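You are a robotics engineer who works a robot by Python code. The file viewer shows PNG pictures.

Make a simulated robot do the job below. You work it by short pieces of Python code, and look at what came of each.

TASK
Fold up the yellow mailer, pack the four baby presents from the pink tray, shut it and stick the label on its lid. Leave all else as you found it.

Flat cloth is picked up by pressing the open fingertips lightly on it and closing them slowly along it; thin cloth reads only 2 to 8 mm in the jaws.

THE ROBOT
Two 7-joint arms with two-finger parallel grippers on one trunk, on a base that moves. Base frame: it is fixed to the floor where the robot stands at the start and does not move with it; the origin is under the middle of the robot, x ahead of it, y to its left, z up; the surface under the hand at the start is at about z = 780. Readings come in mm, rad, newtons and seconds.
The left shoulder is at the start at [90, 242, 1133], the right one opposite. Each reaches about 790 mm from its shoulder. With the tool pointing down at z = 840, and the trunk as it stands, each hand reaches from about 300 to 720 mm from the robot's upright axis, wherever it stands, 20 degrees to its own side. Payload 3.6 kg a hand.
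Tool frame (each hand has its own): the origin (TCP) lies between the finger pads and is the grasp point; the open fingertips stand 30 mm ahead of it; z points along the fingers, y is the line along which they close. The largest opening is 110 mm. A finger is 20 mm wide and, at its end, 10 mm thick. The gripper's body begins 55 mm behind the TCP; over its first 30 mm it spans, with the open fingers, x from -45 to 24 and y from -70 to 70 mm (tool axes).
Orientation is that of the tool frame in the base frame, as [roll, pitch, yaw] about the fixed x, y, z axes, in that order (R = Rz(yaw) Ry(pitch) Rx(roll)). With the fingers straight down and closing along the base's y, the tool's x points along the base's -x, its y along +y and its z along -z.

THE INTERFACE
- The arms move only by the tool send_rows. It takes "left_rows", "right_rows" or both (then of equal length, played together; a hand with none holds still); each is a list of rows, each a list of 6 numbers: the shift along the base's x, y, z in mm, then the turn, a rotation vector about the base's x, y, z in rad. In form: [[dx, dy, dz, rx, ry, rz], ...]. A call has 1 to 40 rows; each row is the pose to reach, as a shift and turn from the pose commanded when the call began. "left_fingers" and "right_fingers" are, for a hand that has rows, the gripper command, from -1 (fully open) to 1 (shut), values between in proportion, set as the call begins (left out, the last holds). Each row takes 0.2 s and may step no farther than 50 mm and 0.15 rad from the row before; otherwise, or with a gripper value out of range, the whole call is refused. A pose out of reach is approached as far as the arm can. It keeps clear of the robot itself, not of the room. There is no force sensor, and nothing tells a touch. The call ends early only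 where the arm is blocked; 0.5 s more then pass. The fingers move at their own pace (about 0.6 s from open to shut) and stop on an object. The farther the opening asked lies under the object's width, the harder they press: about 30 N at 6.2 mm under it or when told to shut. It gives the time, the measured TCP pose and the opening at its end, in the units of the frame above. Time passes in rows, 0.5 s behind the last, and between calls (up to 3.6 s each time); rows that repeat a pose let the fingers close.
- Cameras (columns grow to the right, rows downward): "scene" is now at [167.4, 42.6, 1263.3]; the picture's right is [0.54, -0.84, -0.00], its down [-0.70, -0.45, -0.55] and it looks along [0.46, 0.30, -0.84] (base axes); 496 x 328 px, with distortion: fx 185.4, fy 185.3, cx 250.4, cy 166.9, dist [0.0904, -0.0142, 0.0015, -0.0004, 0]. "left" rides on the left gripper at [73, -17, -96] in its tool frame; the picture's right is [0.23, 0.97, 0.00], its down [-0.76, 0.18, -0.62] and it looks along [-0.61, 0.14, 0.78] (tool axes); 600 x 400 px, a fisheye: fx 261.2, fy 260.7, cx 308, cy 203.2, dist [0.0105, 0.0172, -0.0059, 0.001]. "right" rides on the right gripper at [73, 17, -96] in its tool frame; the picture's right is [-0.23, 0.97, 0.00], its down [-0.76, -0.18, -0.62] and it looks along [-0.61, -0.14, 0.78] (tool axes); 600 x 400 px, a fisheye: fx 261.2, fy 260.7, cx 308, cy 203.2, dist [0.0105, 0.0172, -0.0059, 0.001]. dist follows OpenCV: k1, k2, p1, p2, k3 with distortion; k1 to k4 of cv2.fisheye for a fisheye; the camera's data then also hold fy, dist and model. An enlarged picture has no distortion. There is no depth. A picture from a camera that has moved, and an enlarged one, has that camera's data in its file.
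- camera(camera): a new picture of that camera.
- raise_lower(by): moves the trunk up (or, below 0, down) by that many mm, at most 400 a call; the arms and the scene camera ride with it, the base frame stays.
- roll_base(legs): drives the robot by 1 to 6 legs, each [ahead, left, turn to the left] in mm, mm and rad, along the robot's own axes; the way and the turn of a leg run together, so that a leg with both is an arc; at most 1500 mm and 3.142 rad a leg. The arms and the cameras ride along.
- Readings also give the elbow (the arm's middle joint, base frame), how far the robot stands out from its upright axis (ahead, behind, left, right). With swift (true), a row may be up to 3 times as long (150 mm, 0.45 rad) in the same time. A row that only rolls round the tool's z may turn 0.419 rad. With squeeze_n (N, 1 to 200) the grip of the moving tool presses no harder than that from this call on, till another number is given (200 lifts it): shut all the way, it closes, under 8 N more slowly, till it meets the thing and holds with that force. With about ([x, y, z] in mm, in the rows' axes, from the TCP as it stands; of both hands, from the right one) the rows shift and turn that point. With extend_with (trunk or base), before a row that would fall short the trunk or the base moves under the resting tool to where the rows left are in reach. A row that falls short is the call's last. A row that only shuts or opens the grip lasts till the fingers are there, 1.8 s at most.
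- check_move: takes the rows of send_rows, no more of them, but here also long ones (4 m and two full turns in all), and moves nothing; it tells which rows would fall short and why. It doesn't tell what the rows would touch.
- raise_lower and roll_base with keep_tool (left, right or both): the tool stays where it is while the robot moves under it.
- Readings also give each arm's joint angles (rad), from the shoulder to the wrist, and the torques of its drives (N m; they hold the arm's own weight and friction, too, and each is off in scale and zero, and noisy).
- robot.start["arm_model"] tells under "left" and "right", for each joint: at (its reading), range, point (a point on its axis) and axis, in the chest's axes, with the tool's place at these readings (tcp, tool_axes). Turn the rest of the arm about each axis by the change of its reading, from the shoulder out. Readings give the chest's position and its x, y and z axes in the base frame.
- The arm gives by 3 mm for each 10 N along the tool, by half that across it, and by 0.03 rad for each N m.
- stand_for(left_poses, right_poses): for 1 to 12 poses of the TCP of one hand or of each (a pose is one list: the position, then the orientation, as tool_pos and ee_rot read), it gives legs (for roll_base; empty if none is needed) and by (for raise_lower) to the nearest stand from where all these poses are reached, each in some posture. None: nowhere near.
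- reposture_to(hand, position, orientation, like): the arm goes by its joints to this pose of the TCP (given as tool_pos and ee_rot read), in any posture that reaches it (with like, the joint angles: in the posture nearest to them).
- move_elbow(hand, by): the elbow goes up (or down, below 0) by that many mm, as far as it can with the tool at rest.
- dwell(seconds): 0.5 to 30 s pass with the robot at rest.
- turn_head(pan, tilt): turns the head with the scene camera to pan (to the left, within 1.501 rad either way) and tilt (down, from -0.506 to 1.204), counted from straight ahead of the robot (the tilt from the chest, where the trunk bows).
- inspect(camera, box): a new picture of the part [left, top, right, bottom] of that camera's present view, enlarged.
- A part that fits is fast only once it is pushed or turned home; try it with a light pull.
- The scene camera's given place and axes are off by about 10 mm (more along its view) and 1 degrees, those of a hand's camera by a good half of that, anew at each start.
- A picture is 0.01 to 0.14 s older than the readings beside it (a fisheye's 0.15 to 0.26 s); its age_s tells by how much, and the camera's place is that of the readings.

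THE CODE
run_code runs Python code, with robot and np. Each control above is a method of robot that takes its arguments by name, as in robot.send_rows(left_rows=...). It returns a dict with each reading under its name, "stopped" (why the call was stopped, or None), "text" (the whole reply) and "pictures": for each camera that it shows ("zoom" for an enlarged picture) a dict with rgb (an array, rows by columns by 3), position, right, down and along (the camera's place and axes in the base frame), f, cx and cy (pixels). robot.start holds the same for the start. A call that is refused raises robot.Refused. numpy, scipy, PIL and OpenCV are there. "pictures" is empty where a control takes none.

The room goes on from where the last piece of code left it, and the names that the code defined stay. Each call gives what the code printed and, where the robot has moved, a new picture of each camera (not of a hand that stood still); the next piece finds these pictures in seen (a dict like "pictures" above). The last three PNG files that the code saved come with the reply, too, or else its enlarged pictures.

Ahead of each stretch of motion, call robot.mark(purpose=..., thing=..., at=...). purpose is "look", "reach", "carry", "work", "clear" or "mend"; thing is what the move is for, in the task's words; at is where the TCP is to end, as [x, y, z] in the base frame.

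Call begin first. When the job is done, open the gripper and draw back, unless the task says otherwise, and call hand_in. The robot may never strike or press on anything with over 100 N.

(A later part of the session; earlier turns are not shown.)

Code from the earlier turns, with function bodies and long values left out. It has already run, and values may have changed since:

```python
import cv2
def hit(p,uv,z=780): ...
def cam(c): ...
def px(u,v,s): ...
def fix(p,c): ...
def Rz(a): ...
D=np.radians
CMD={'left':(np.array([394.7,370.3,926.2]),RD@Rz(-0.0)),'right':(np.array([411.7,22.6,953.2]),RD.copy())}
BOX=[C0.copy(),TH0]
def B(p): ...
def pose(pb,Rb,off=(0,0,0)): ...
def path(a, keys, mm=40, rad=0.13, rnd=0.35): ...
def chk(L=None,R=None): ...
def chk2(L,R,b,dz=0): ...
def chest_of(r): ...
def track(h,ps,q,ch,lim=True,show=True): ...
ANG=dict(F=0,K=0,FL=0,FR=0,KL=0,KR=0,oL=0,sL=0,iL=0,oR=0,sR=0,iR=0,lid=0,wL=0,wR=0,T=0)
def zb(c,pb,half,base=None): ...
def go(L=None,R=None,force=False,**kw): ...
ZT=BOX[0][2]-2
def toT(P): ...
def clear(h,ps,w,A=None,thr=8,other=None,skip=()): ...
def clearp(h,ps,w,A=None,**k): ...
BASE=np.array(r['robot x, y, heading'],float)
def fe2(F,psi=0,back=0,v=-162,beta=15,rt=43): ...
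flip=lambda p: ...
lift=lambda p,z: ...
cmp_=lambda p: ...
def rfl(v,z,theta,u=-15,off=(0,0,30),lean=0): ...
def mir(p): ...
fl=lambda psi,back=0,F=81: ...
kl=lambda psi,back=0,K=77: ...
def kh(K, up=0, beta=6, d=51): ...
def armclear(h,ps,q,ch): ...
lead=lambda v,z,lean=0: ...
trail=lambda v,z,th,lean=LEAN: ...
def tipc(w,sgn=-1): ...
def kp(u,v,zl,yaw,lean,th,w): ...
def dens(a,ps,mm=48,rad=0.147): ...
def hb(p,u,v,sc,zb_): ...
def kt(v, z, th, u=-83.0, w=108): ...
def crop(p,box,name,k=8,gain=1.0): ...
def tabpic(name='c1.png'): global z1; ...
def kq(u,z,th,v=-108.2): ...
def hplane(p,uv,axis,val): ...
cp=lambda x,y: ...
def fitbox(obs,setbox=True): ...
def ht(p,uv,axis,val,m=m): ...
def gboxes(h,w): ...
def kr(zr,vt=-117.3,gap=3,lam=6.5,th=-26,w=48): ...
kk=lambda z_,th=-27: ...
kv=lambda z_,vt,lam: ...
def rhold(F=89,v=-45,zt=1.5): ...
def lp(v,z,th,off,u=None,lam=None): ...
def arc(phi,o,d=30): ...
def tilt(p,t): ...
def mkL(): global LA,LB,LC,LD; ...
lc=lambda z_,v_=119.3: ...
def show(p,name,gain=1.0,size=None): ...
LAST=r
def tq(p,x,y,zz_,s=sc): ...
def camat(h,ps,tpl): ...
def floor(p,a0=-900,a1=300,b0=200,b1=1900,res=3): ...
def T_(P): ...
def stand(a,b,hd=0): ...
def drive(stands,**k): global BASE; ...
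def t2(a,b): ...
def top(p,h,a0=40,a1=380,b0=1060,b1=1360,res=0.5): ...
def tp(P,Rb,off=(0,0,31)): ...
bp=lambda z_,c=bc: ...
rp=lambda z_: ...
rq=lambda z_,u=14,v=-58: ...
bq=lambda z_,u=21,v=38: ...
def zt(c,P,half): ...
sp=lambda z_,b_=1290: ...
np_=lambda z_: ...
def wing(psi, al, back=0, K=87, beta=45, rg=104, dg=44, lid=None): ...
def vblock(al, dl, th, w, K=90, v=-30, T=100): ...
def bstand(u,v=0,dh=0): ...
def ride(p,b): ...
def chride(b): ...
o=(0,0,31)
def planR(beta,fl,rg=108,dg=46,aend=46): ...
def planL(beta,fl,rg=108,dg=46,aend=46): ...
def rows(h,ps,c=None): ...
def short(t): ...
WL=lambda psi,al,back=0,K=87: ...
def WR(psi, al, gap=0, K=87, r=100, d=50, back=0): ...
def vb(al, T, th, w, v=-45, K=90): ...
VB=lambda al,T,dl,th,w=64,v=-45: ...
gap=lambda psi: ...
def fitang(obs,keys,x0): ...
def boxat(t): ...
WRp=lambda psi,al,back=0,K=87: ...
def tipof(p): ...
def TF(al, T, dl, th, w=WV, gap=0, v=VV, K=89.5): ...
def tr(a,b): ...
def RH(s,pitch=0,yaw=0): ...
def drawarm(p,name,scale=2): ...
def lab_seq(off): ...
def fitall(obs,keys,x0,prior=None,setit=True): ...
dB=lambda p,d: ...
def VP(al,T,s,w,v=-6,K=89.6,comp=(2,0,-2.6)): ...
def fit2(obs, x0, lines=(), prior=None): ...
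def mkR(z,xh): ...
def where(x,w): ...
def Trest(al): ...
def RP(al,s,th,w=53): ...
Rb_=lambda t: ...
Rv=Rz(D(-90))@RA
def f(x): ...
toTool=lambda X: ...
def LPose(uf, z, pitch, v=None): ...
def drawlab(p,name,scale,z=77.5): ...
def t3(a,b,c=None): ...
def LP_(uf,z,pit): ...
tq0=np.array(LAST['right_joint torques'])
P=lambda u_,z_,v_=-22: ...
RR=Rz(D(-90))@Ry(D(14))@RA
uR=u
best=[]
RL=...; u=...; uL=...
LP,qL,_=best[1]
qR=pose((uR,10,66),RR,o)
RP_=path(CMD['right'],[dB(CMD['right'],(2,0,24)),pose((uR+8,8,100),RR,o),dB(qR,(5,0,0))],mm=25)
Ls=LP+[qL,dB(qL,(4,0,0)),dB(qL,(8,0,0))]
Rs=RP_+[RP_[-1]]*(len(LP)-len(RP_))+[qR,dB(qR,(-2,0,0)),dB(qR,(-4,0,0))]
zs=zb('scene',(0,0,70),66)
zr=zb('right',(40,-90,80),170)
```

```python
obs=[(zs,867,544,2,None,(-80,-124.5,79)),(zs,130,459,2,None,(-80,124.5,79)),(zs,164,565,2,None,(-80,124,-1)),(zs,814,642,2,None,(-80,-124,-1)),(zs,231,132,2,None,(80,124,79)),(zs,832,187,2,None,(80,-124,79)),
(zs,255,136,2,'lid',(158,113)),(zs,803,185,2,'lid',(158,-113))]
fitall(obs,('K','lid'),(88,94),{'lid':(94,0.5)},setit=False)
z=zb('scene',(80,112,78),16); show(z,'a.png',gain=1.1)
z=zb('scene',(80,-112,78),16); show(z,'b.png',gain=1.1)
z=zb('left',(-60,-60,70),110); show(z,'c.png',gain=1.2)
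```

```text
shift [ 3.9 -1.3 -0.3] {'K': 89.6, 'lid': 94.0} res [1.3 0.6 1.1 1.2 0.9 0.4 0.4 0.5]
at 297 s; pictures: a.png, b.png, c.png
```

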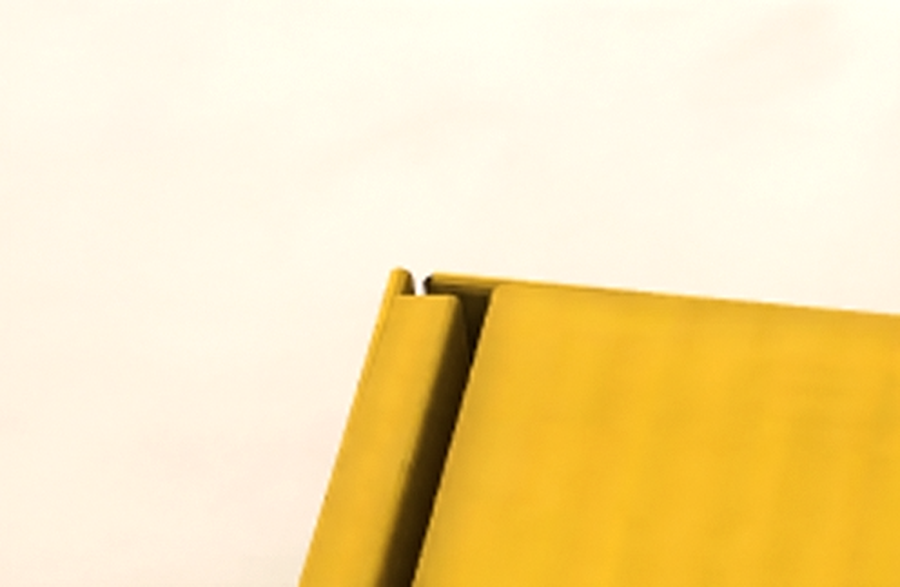

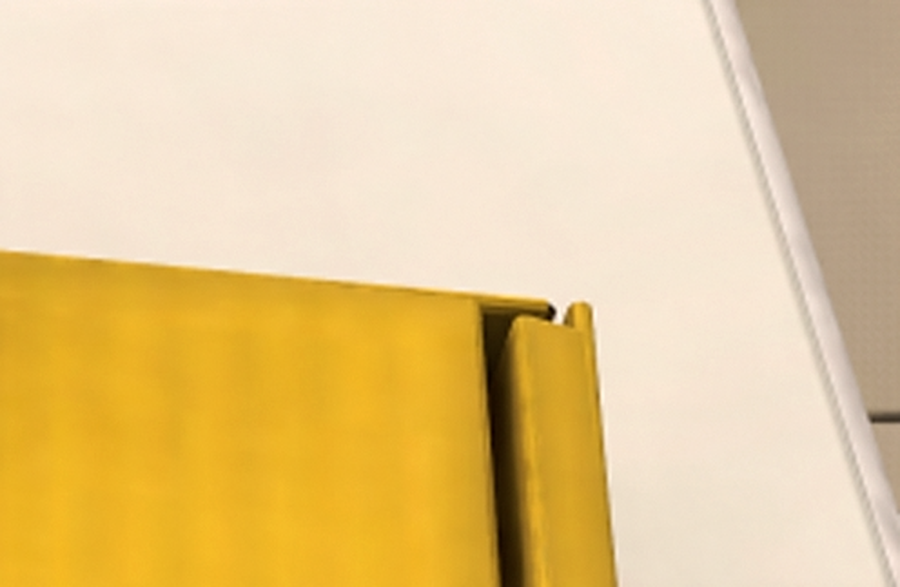

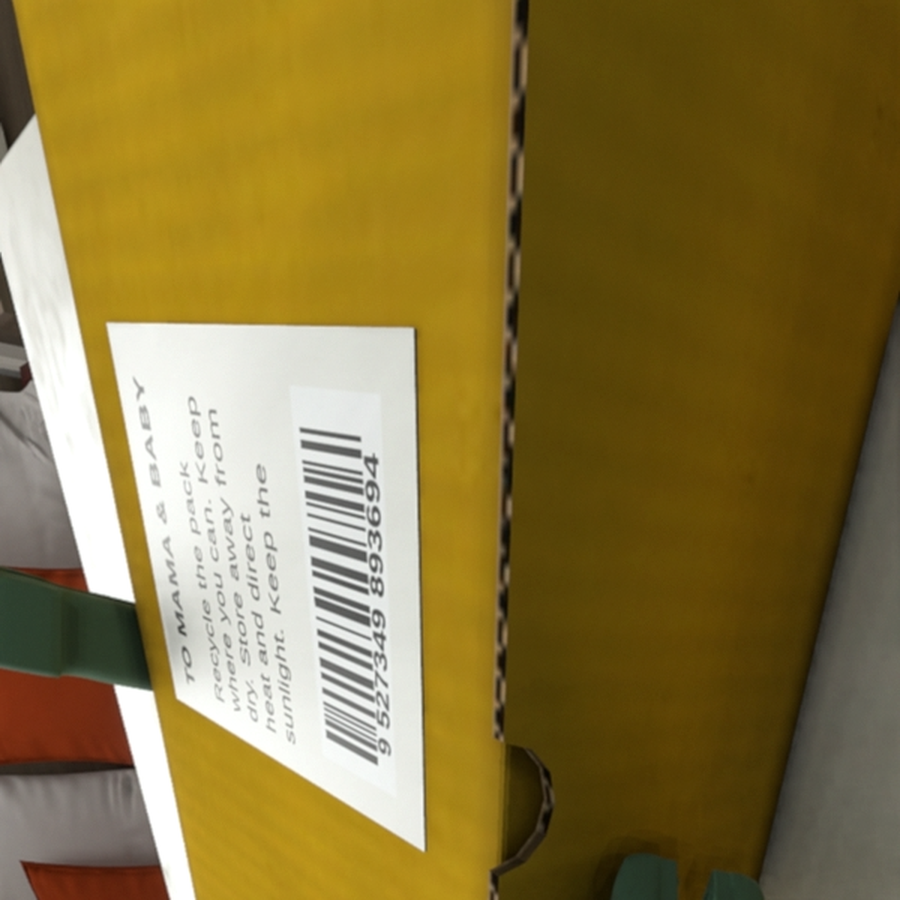

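```python
BOX[:]=[B((3.9,-1.3,0)),BOX[1]+D(-0.3)]; ANG.update(K=89.6,lid=92,T=88)
cL=CMD['left']; cR=CMD['right']; RLq=Rz(-BOX[1])@cL[1]
LB=path(cL,[dB(cL,(-13,0,4)),pose((-104,24,86),RLq,o),pose((-88,34,112),RH(-1,43,-6),o),pose((-25,150,135),RH(-1,25,-2),o)],mm=32)
clearp('left',LB[1:],6,thr=8)
Pz=lambda u_,z_:pose((u_,-22,z_),Rv,o)
RB=[dB(cR,(6,0,3))]+path(dB(cR,(6,0,3)),[dB(cR,(6,-3,36)),Pz(-34,98),Pz(-38,79)],mm=30)+[Pz(-38,69.6)]
clearp('right',RB[1:-2],0,thr=6); print(len(LB),len(RB)); chk(LB,RB)
robot.mark(purpose='work',thing='label',at=[float(a) for a in RB[-1][0]])
r=go(LB,RB); print((np.array(LAST['right_joint torques'])-tq0).round(2))
zs=zb('scene',(0,0,70),66); show(zs,'a.png',size=(992,648))
zl=zb('left',(-20,-20,75),110); show(zl,'b.png',gain=1.1)
```

```text
7 8
every row is in reach
left tcpB [-53.1 151.7 146.5] errB [-0.   0.7 -1.6] rot [-0.006  0.004 -0.002] w 6.2 q [ 0.61  0.73 -0.93  2.44  2.42  1.72 -1.02] elb [ 87. 503. 924.]
right tcpB [-37.6 -20.4 106.8] errB [0.4 1.6 6.2] rot [ 0.    -0.007  0.002] w 0.0 q [ 1.72  0.23 -1.73  1.6  -2.13  1.69  2.48] elb [ 371. -184. 1125.]
[-6.43  0.42 -3.27  0.78  0.34  0.27 -0.03]
at 299 s; pictures: scene, right, left, a.png, b.png
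```

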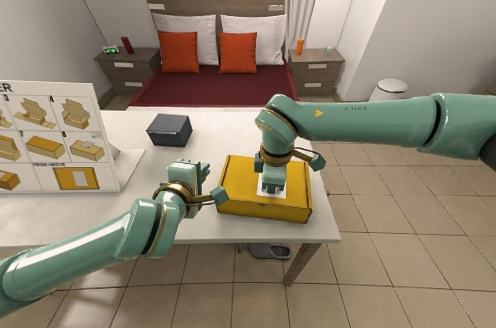

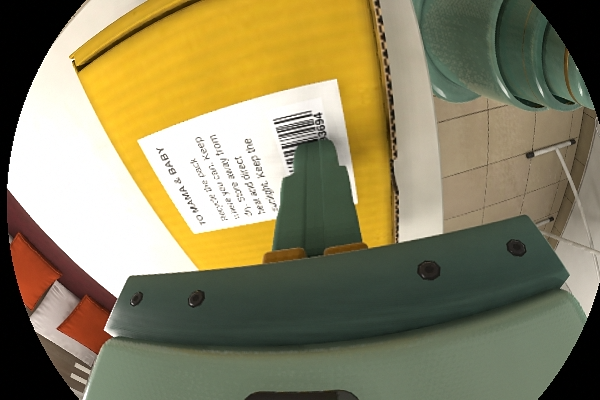

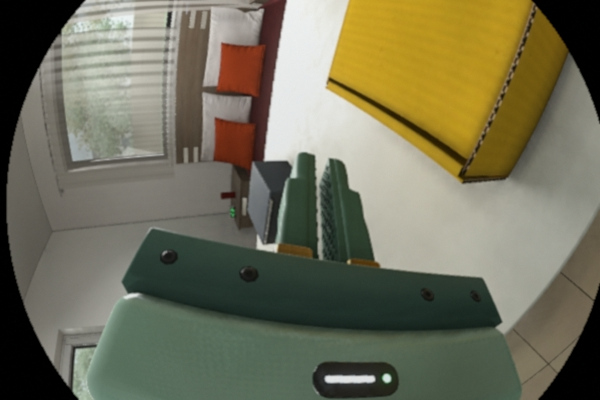

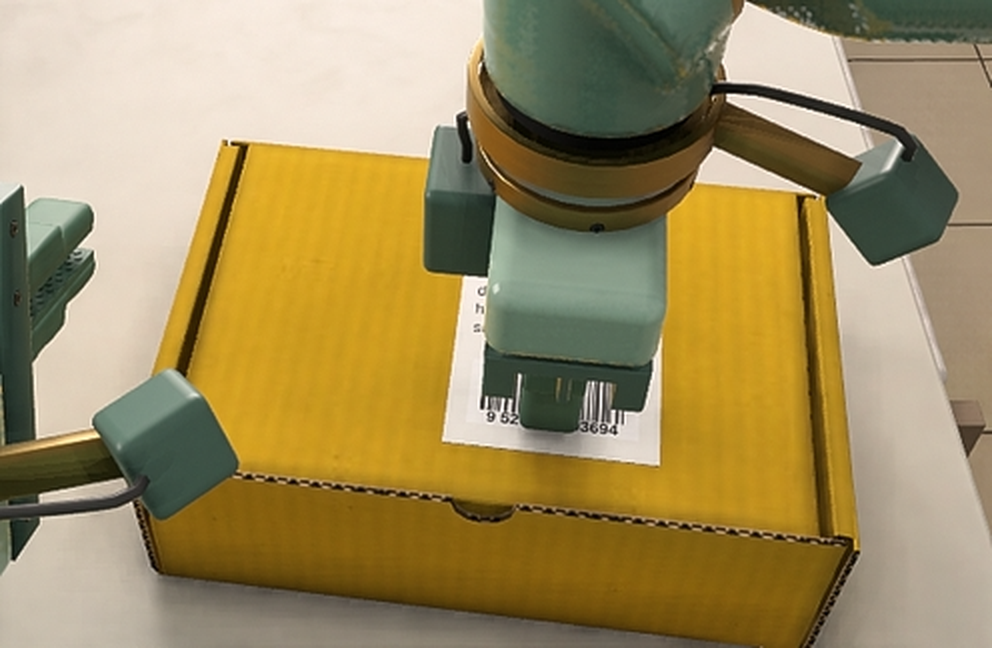

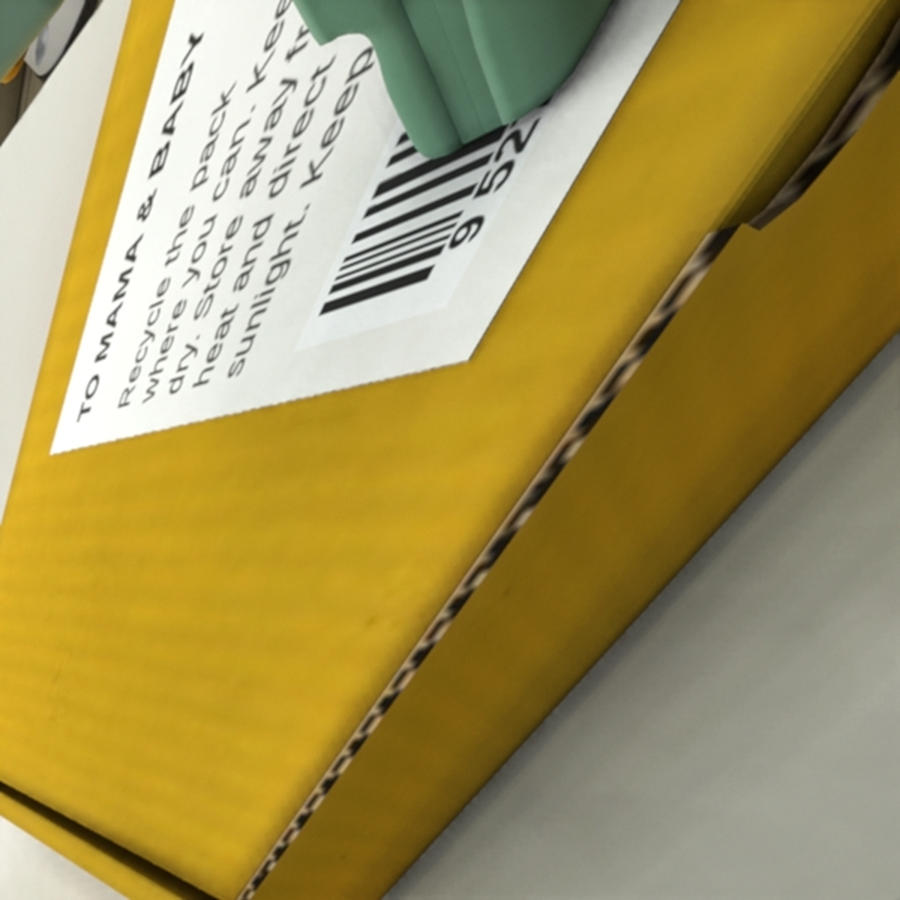

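```python
cL=CMD['left']; cR=CMD['right']
LB=path(cL,[pose((5,215,150),RH(-1,18,0),o),pose((20,320,175),RH(-1,14,0),o)],mm=40)
RB=[dB(cR,(0,0,14))]+path(dB(cR,(0,0,14)),[dB(cR,(0,-8,60)),pose((-50,-235,210),Rz(D(12))@Rv,o)],mm=44)
clearp('left',LB,110,thr=25); print(len(LB),len(RB)); chk(LB,RB)
robot.mark(purpose='clear',thing='label and mailer',at=[float(a) for a in RB[-1][0]])
r=go(LB[:2],RB[:2],quiet=True)
r=go(LB[2:],RB[2:],lw=110,rw=110)
zs=zb('scene',(0,0,60),66); show(zs,'a.png',size=(992,648))
zr=zb('right',(0,-60,60),90); show(zr,'b.png')
zl=zb('left',(0,60,60),70); show(zl,'c.png',gain=1.1)
```

```text
5 8
every row is in reach
left tcpB [-12.1 321.7 180.3] errB [-2.   1.7 -2.2] rot [-0.003  0.002  0.   ] w 109.8 q [ 0.4   1.3  -0.61  2.31  2.67  0.97 -0.35] elb [   0.  592. 1045.]
right tcpB [ -50.3 -232.2  242.2] errB [-0.3  2.8  1.2] rot [ 0.003 -0.001  0.001] w 109.9 q [ 2.08  0.88 -1.73  1.98 -1.97  1.91  1.86] elb [ 300. -373. 1206.]
Traceback (most recent call last):
  File "code237", line 10, in <module>
    zl=zb('left',(0,60,60),70); show(zl,'c.png',gain=1.1)
  File "code18", line 40, in zb
    return fix(robot.inspect(camera=c,box=box)['pictures']['zoom'],c)
               ~~~~~~~~~~~~~^^^^^^^^^^^^^^^^^^
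Refused: -45 is not a number from 0 to 400
at 301 s; pictures: scene, right, left, a.png, b.png
```

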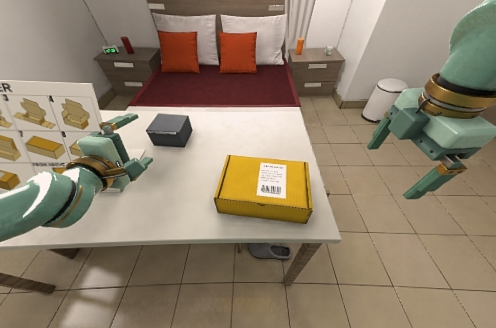

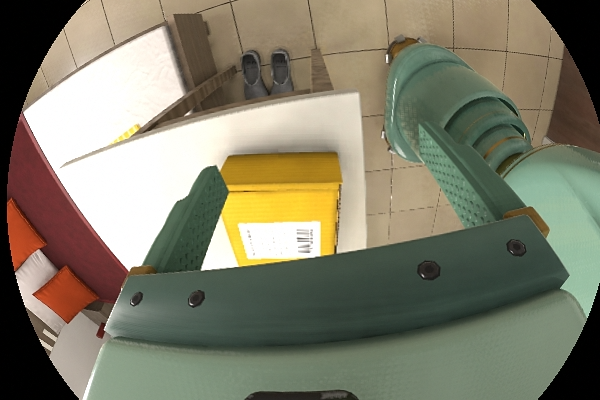

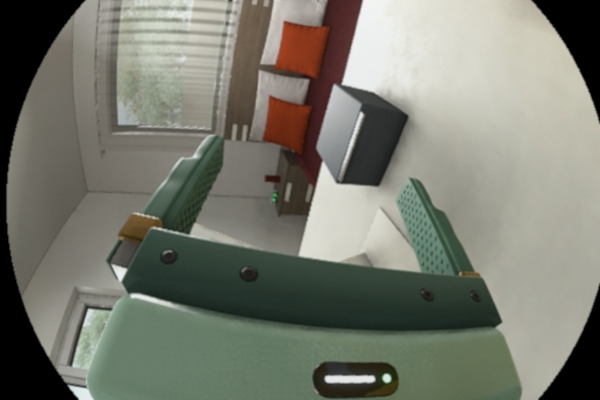

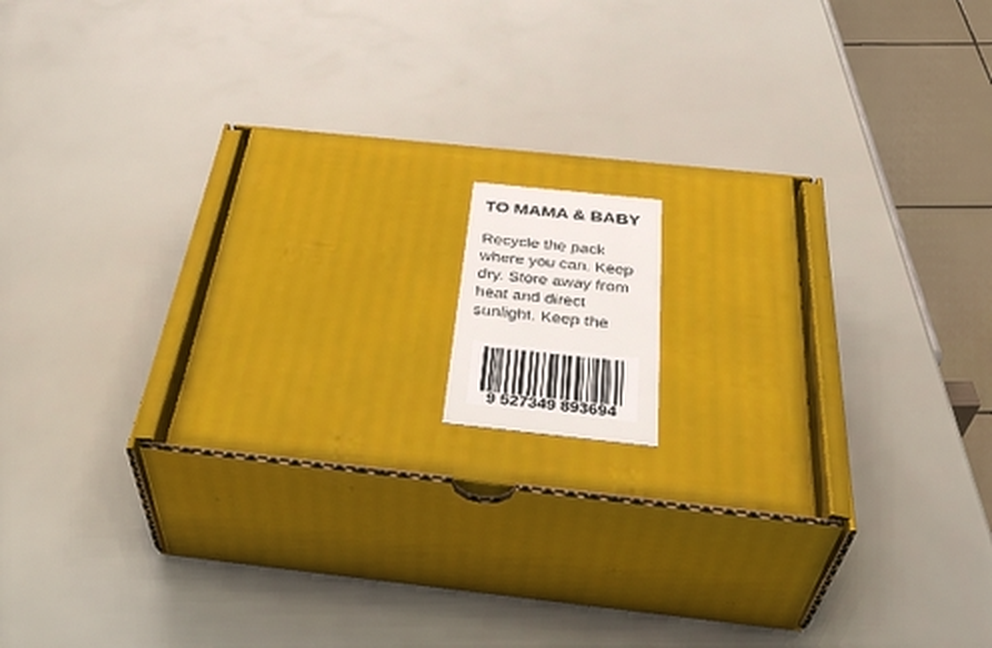

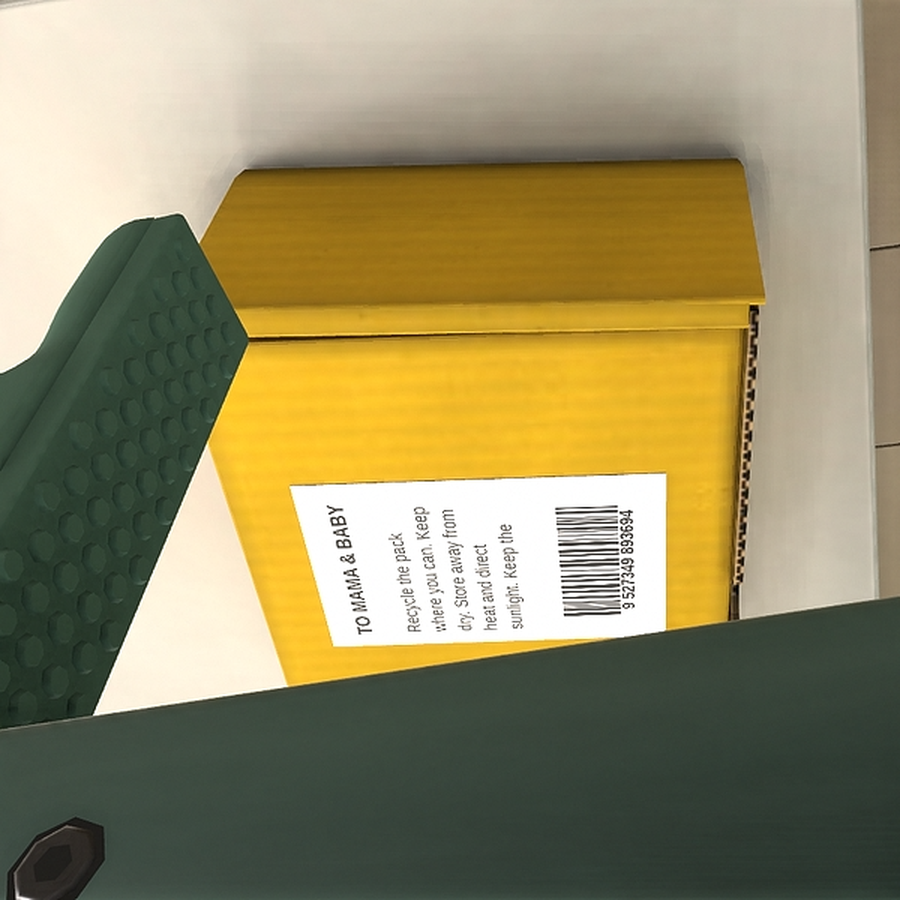

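```python
for n,a,z in(('BL',(473,182),77.5),('BR',(663,200),77.5),('FR',(658,446),75.5),('FL',(442,422),75.5),('lid BL',(251,128),78),('lid BR',(793,178),78),('wall FL',(126,448),79),('wall FR',(857,531),79),('wall BL',(227,124),79),('wall BR',(820,178),79)): print(n,hb(zs,*a,2,z))
z0=zs; r=robot.dwell(seconds=5); z1=zb('scene',(0,0,60),66)
g=lambda p:cv2.GaussianBlur(cv2.cvtColor(p['rgb'],cv2.COLOR_RGB2GRAY),(0,0),1.5).astype(np.float32)
print('shift px',cv2.phaseCorrelate(g(z0),g(z1))[0]); show(z1,'a.png',size=(992,648))
p=fix(cam('scene'),'scene'); show(p,'b.png')
print('dispenser foot now',toT(hit(zt('scene',(385,545,55),32),px(750,610,2),ZT+2)[0]).round(1))
```

```text
BL [60.2 16.9 77.5]
BR [ 60.2 -60.1  77.5]
FR [-54.6 -58.9  75.5]
FL [-54.5  17.3  75.5]
lid BL [ 78.5 112.8  78. ]
lid BR [  78.7 -112.7   78. ]
wall FL [-81.3 124.7  79. ]
wall FR [ -81.3 -124.    79. ]
wall BL [ 78.6 123.   79. ]
wall BR [  79.1 -123.4   79. ]
shift px (0.11642119212640978, 0.12947958892476663)
dispenser foot now [341.4 484.8   2. ]
at 306 s; pictures: scene, a.png, b.png
```

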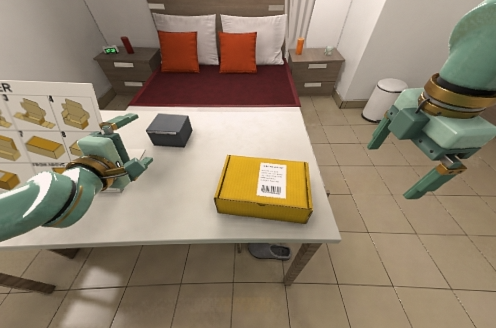

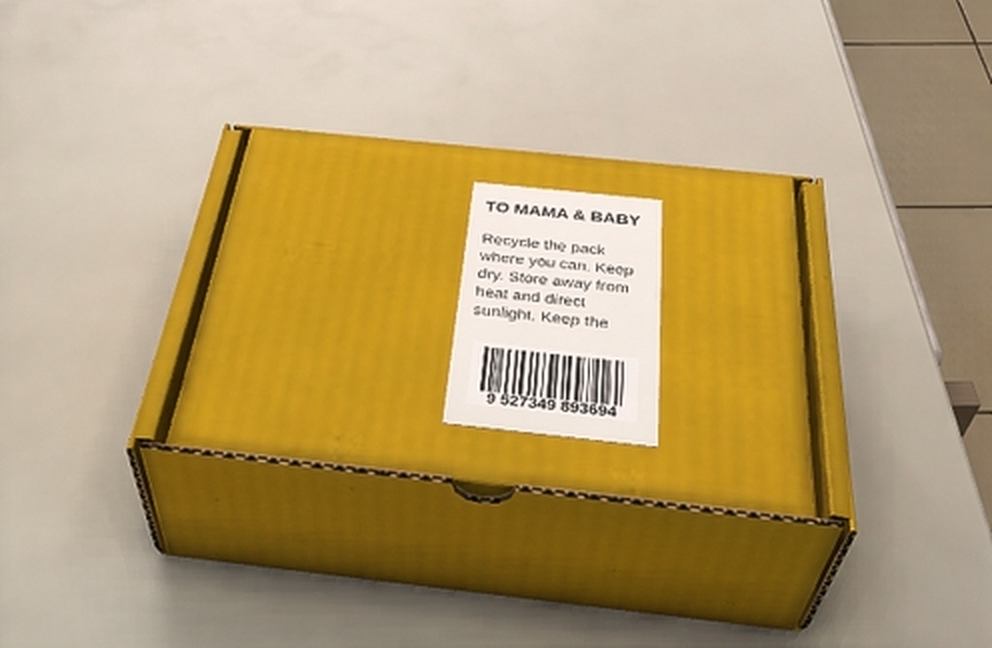

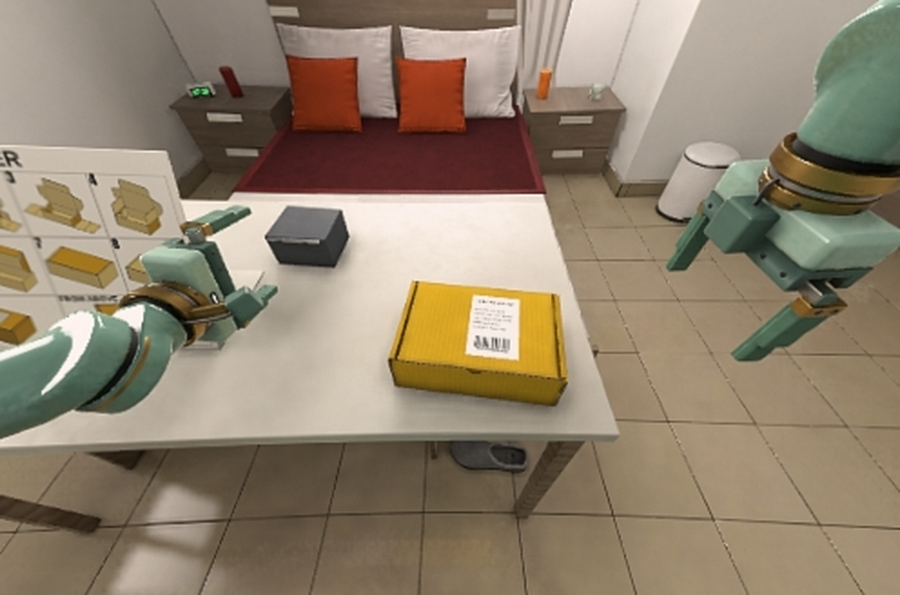

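Request:
hand_in()

```text
Handed in.
```

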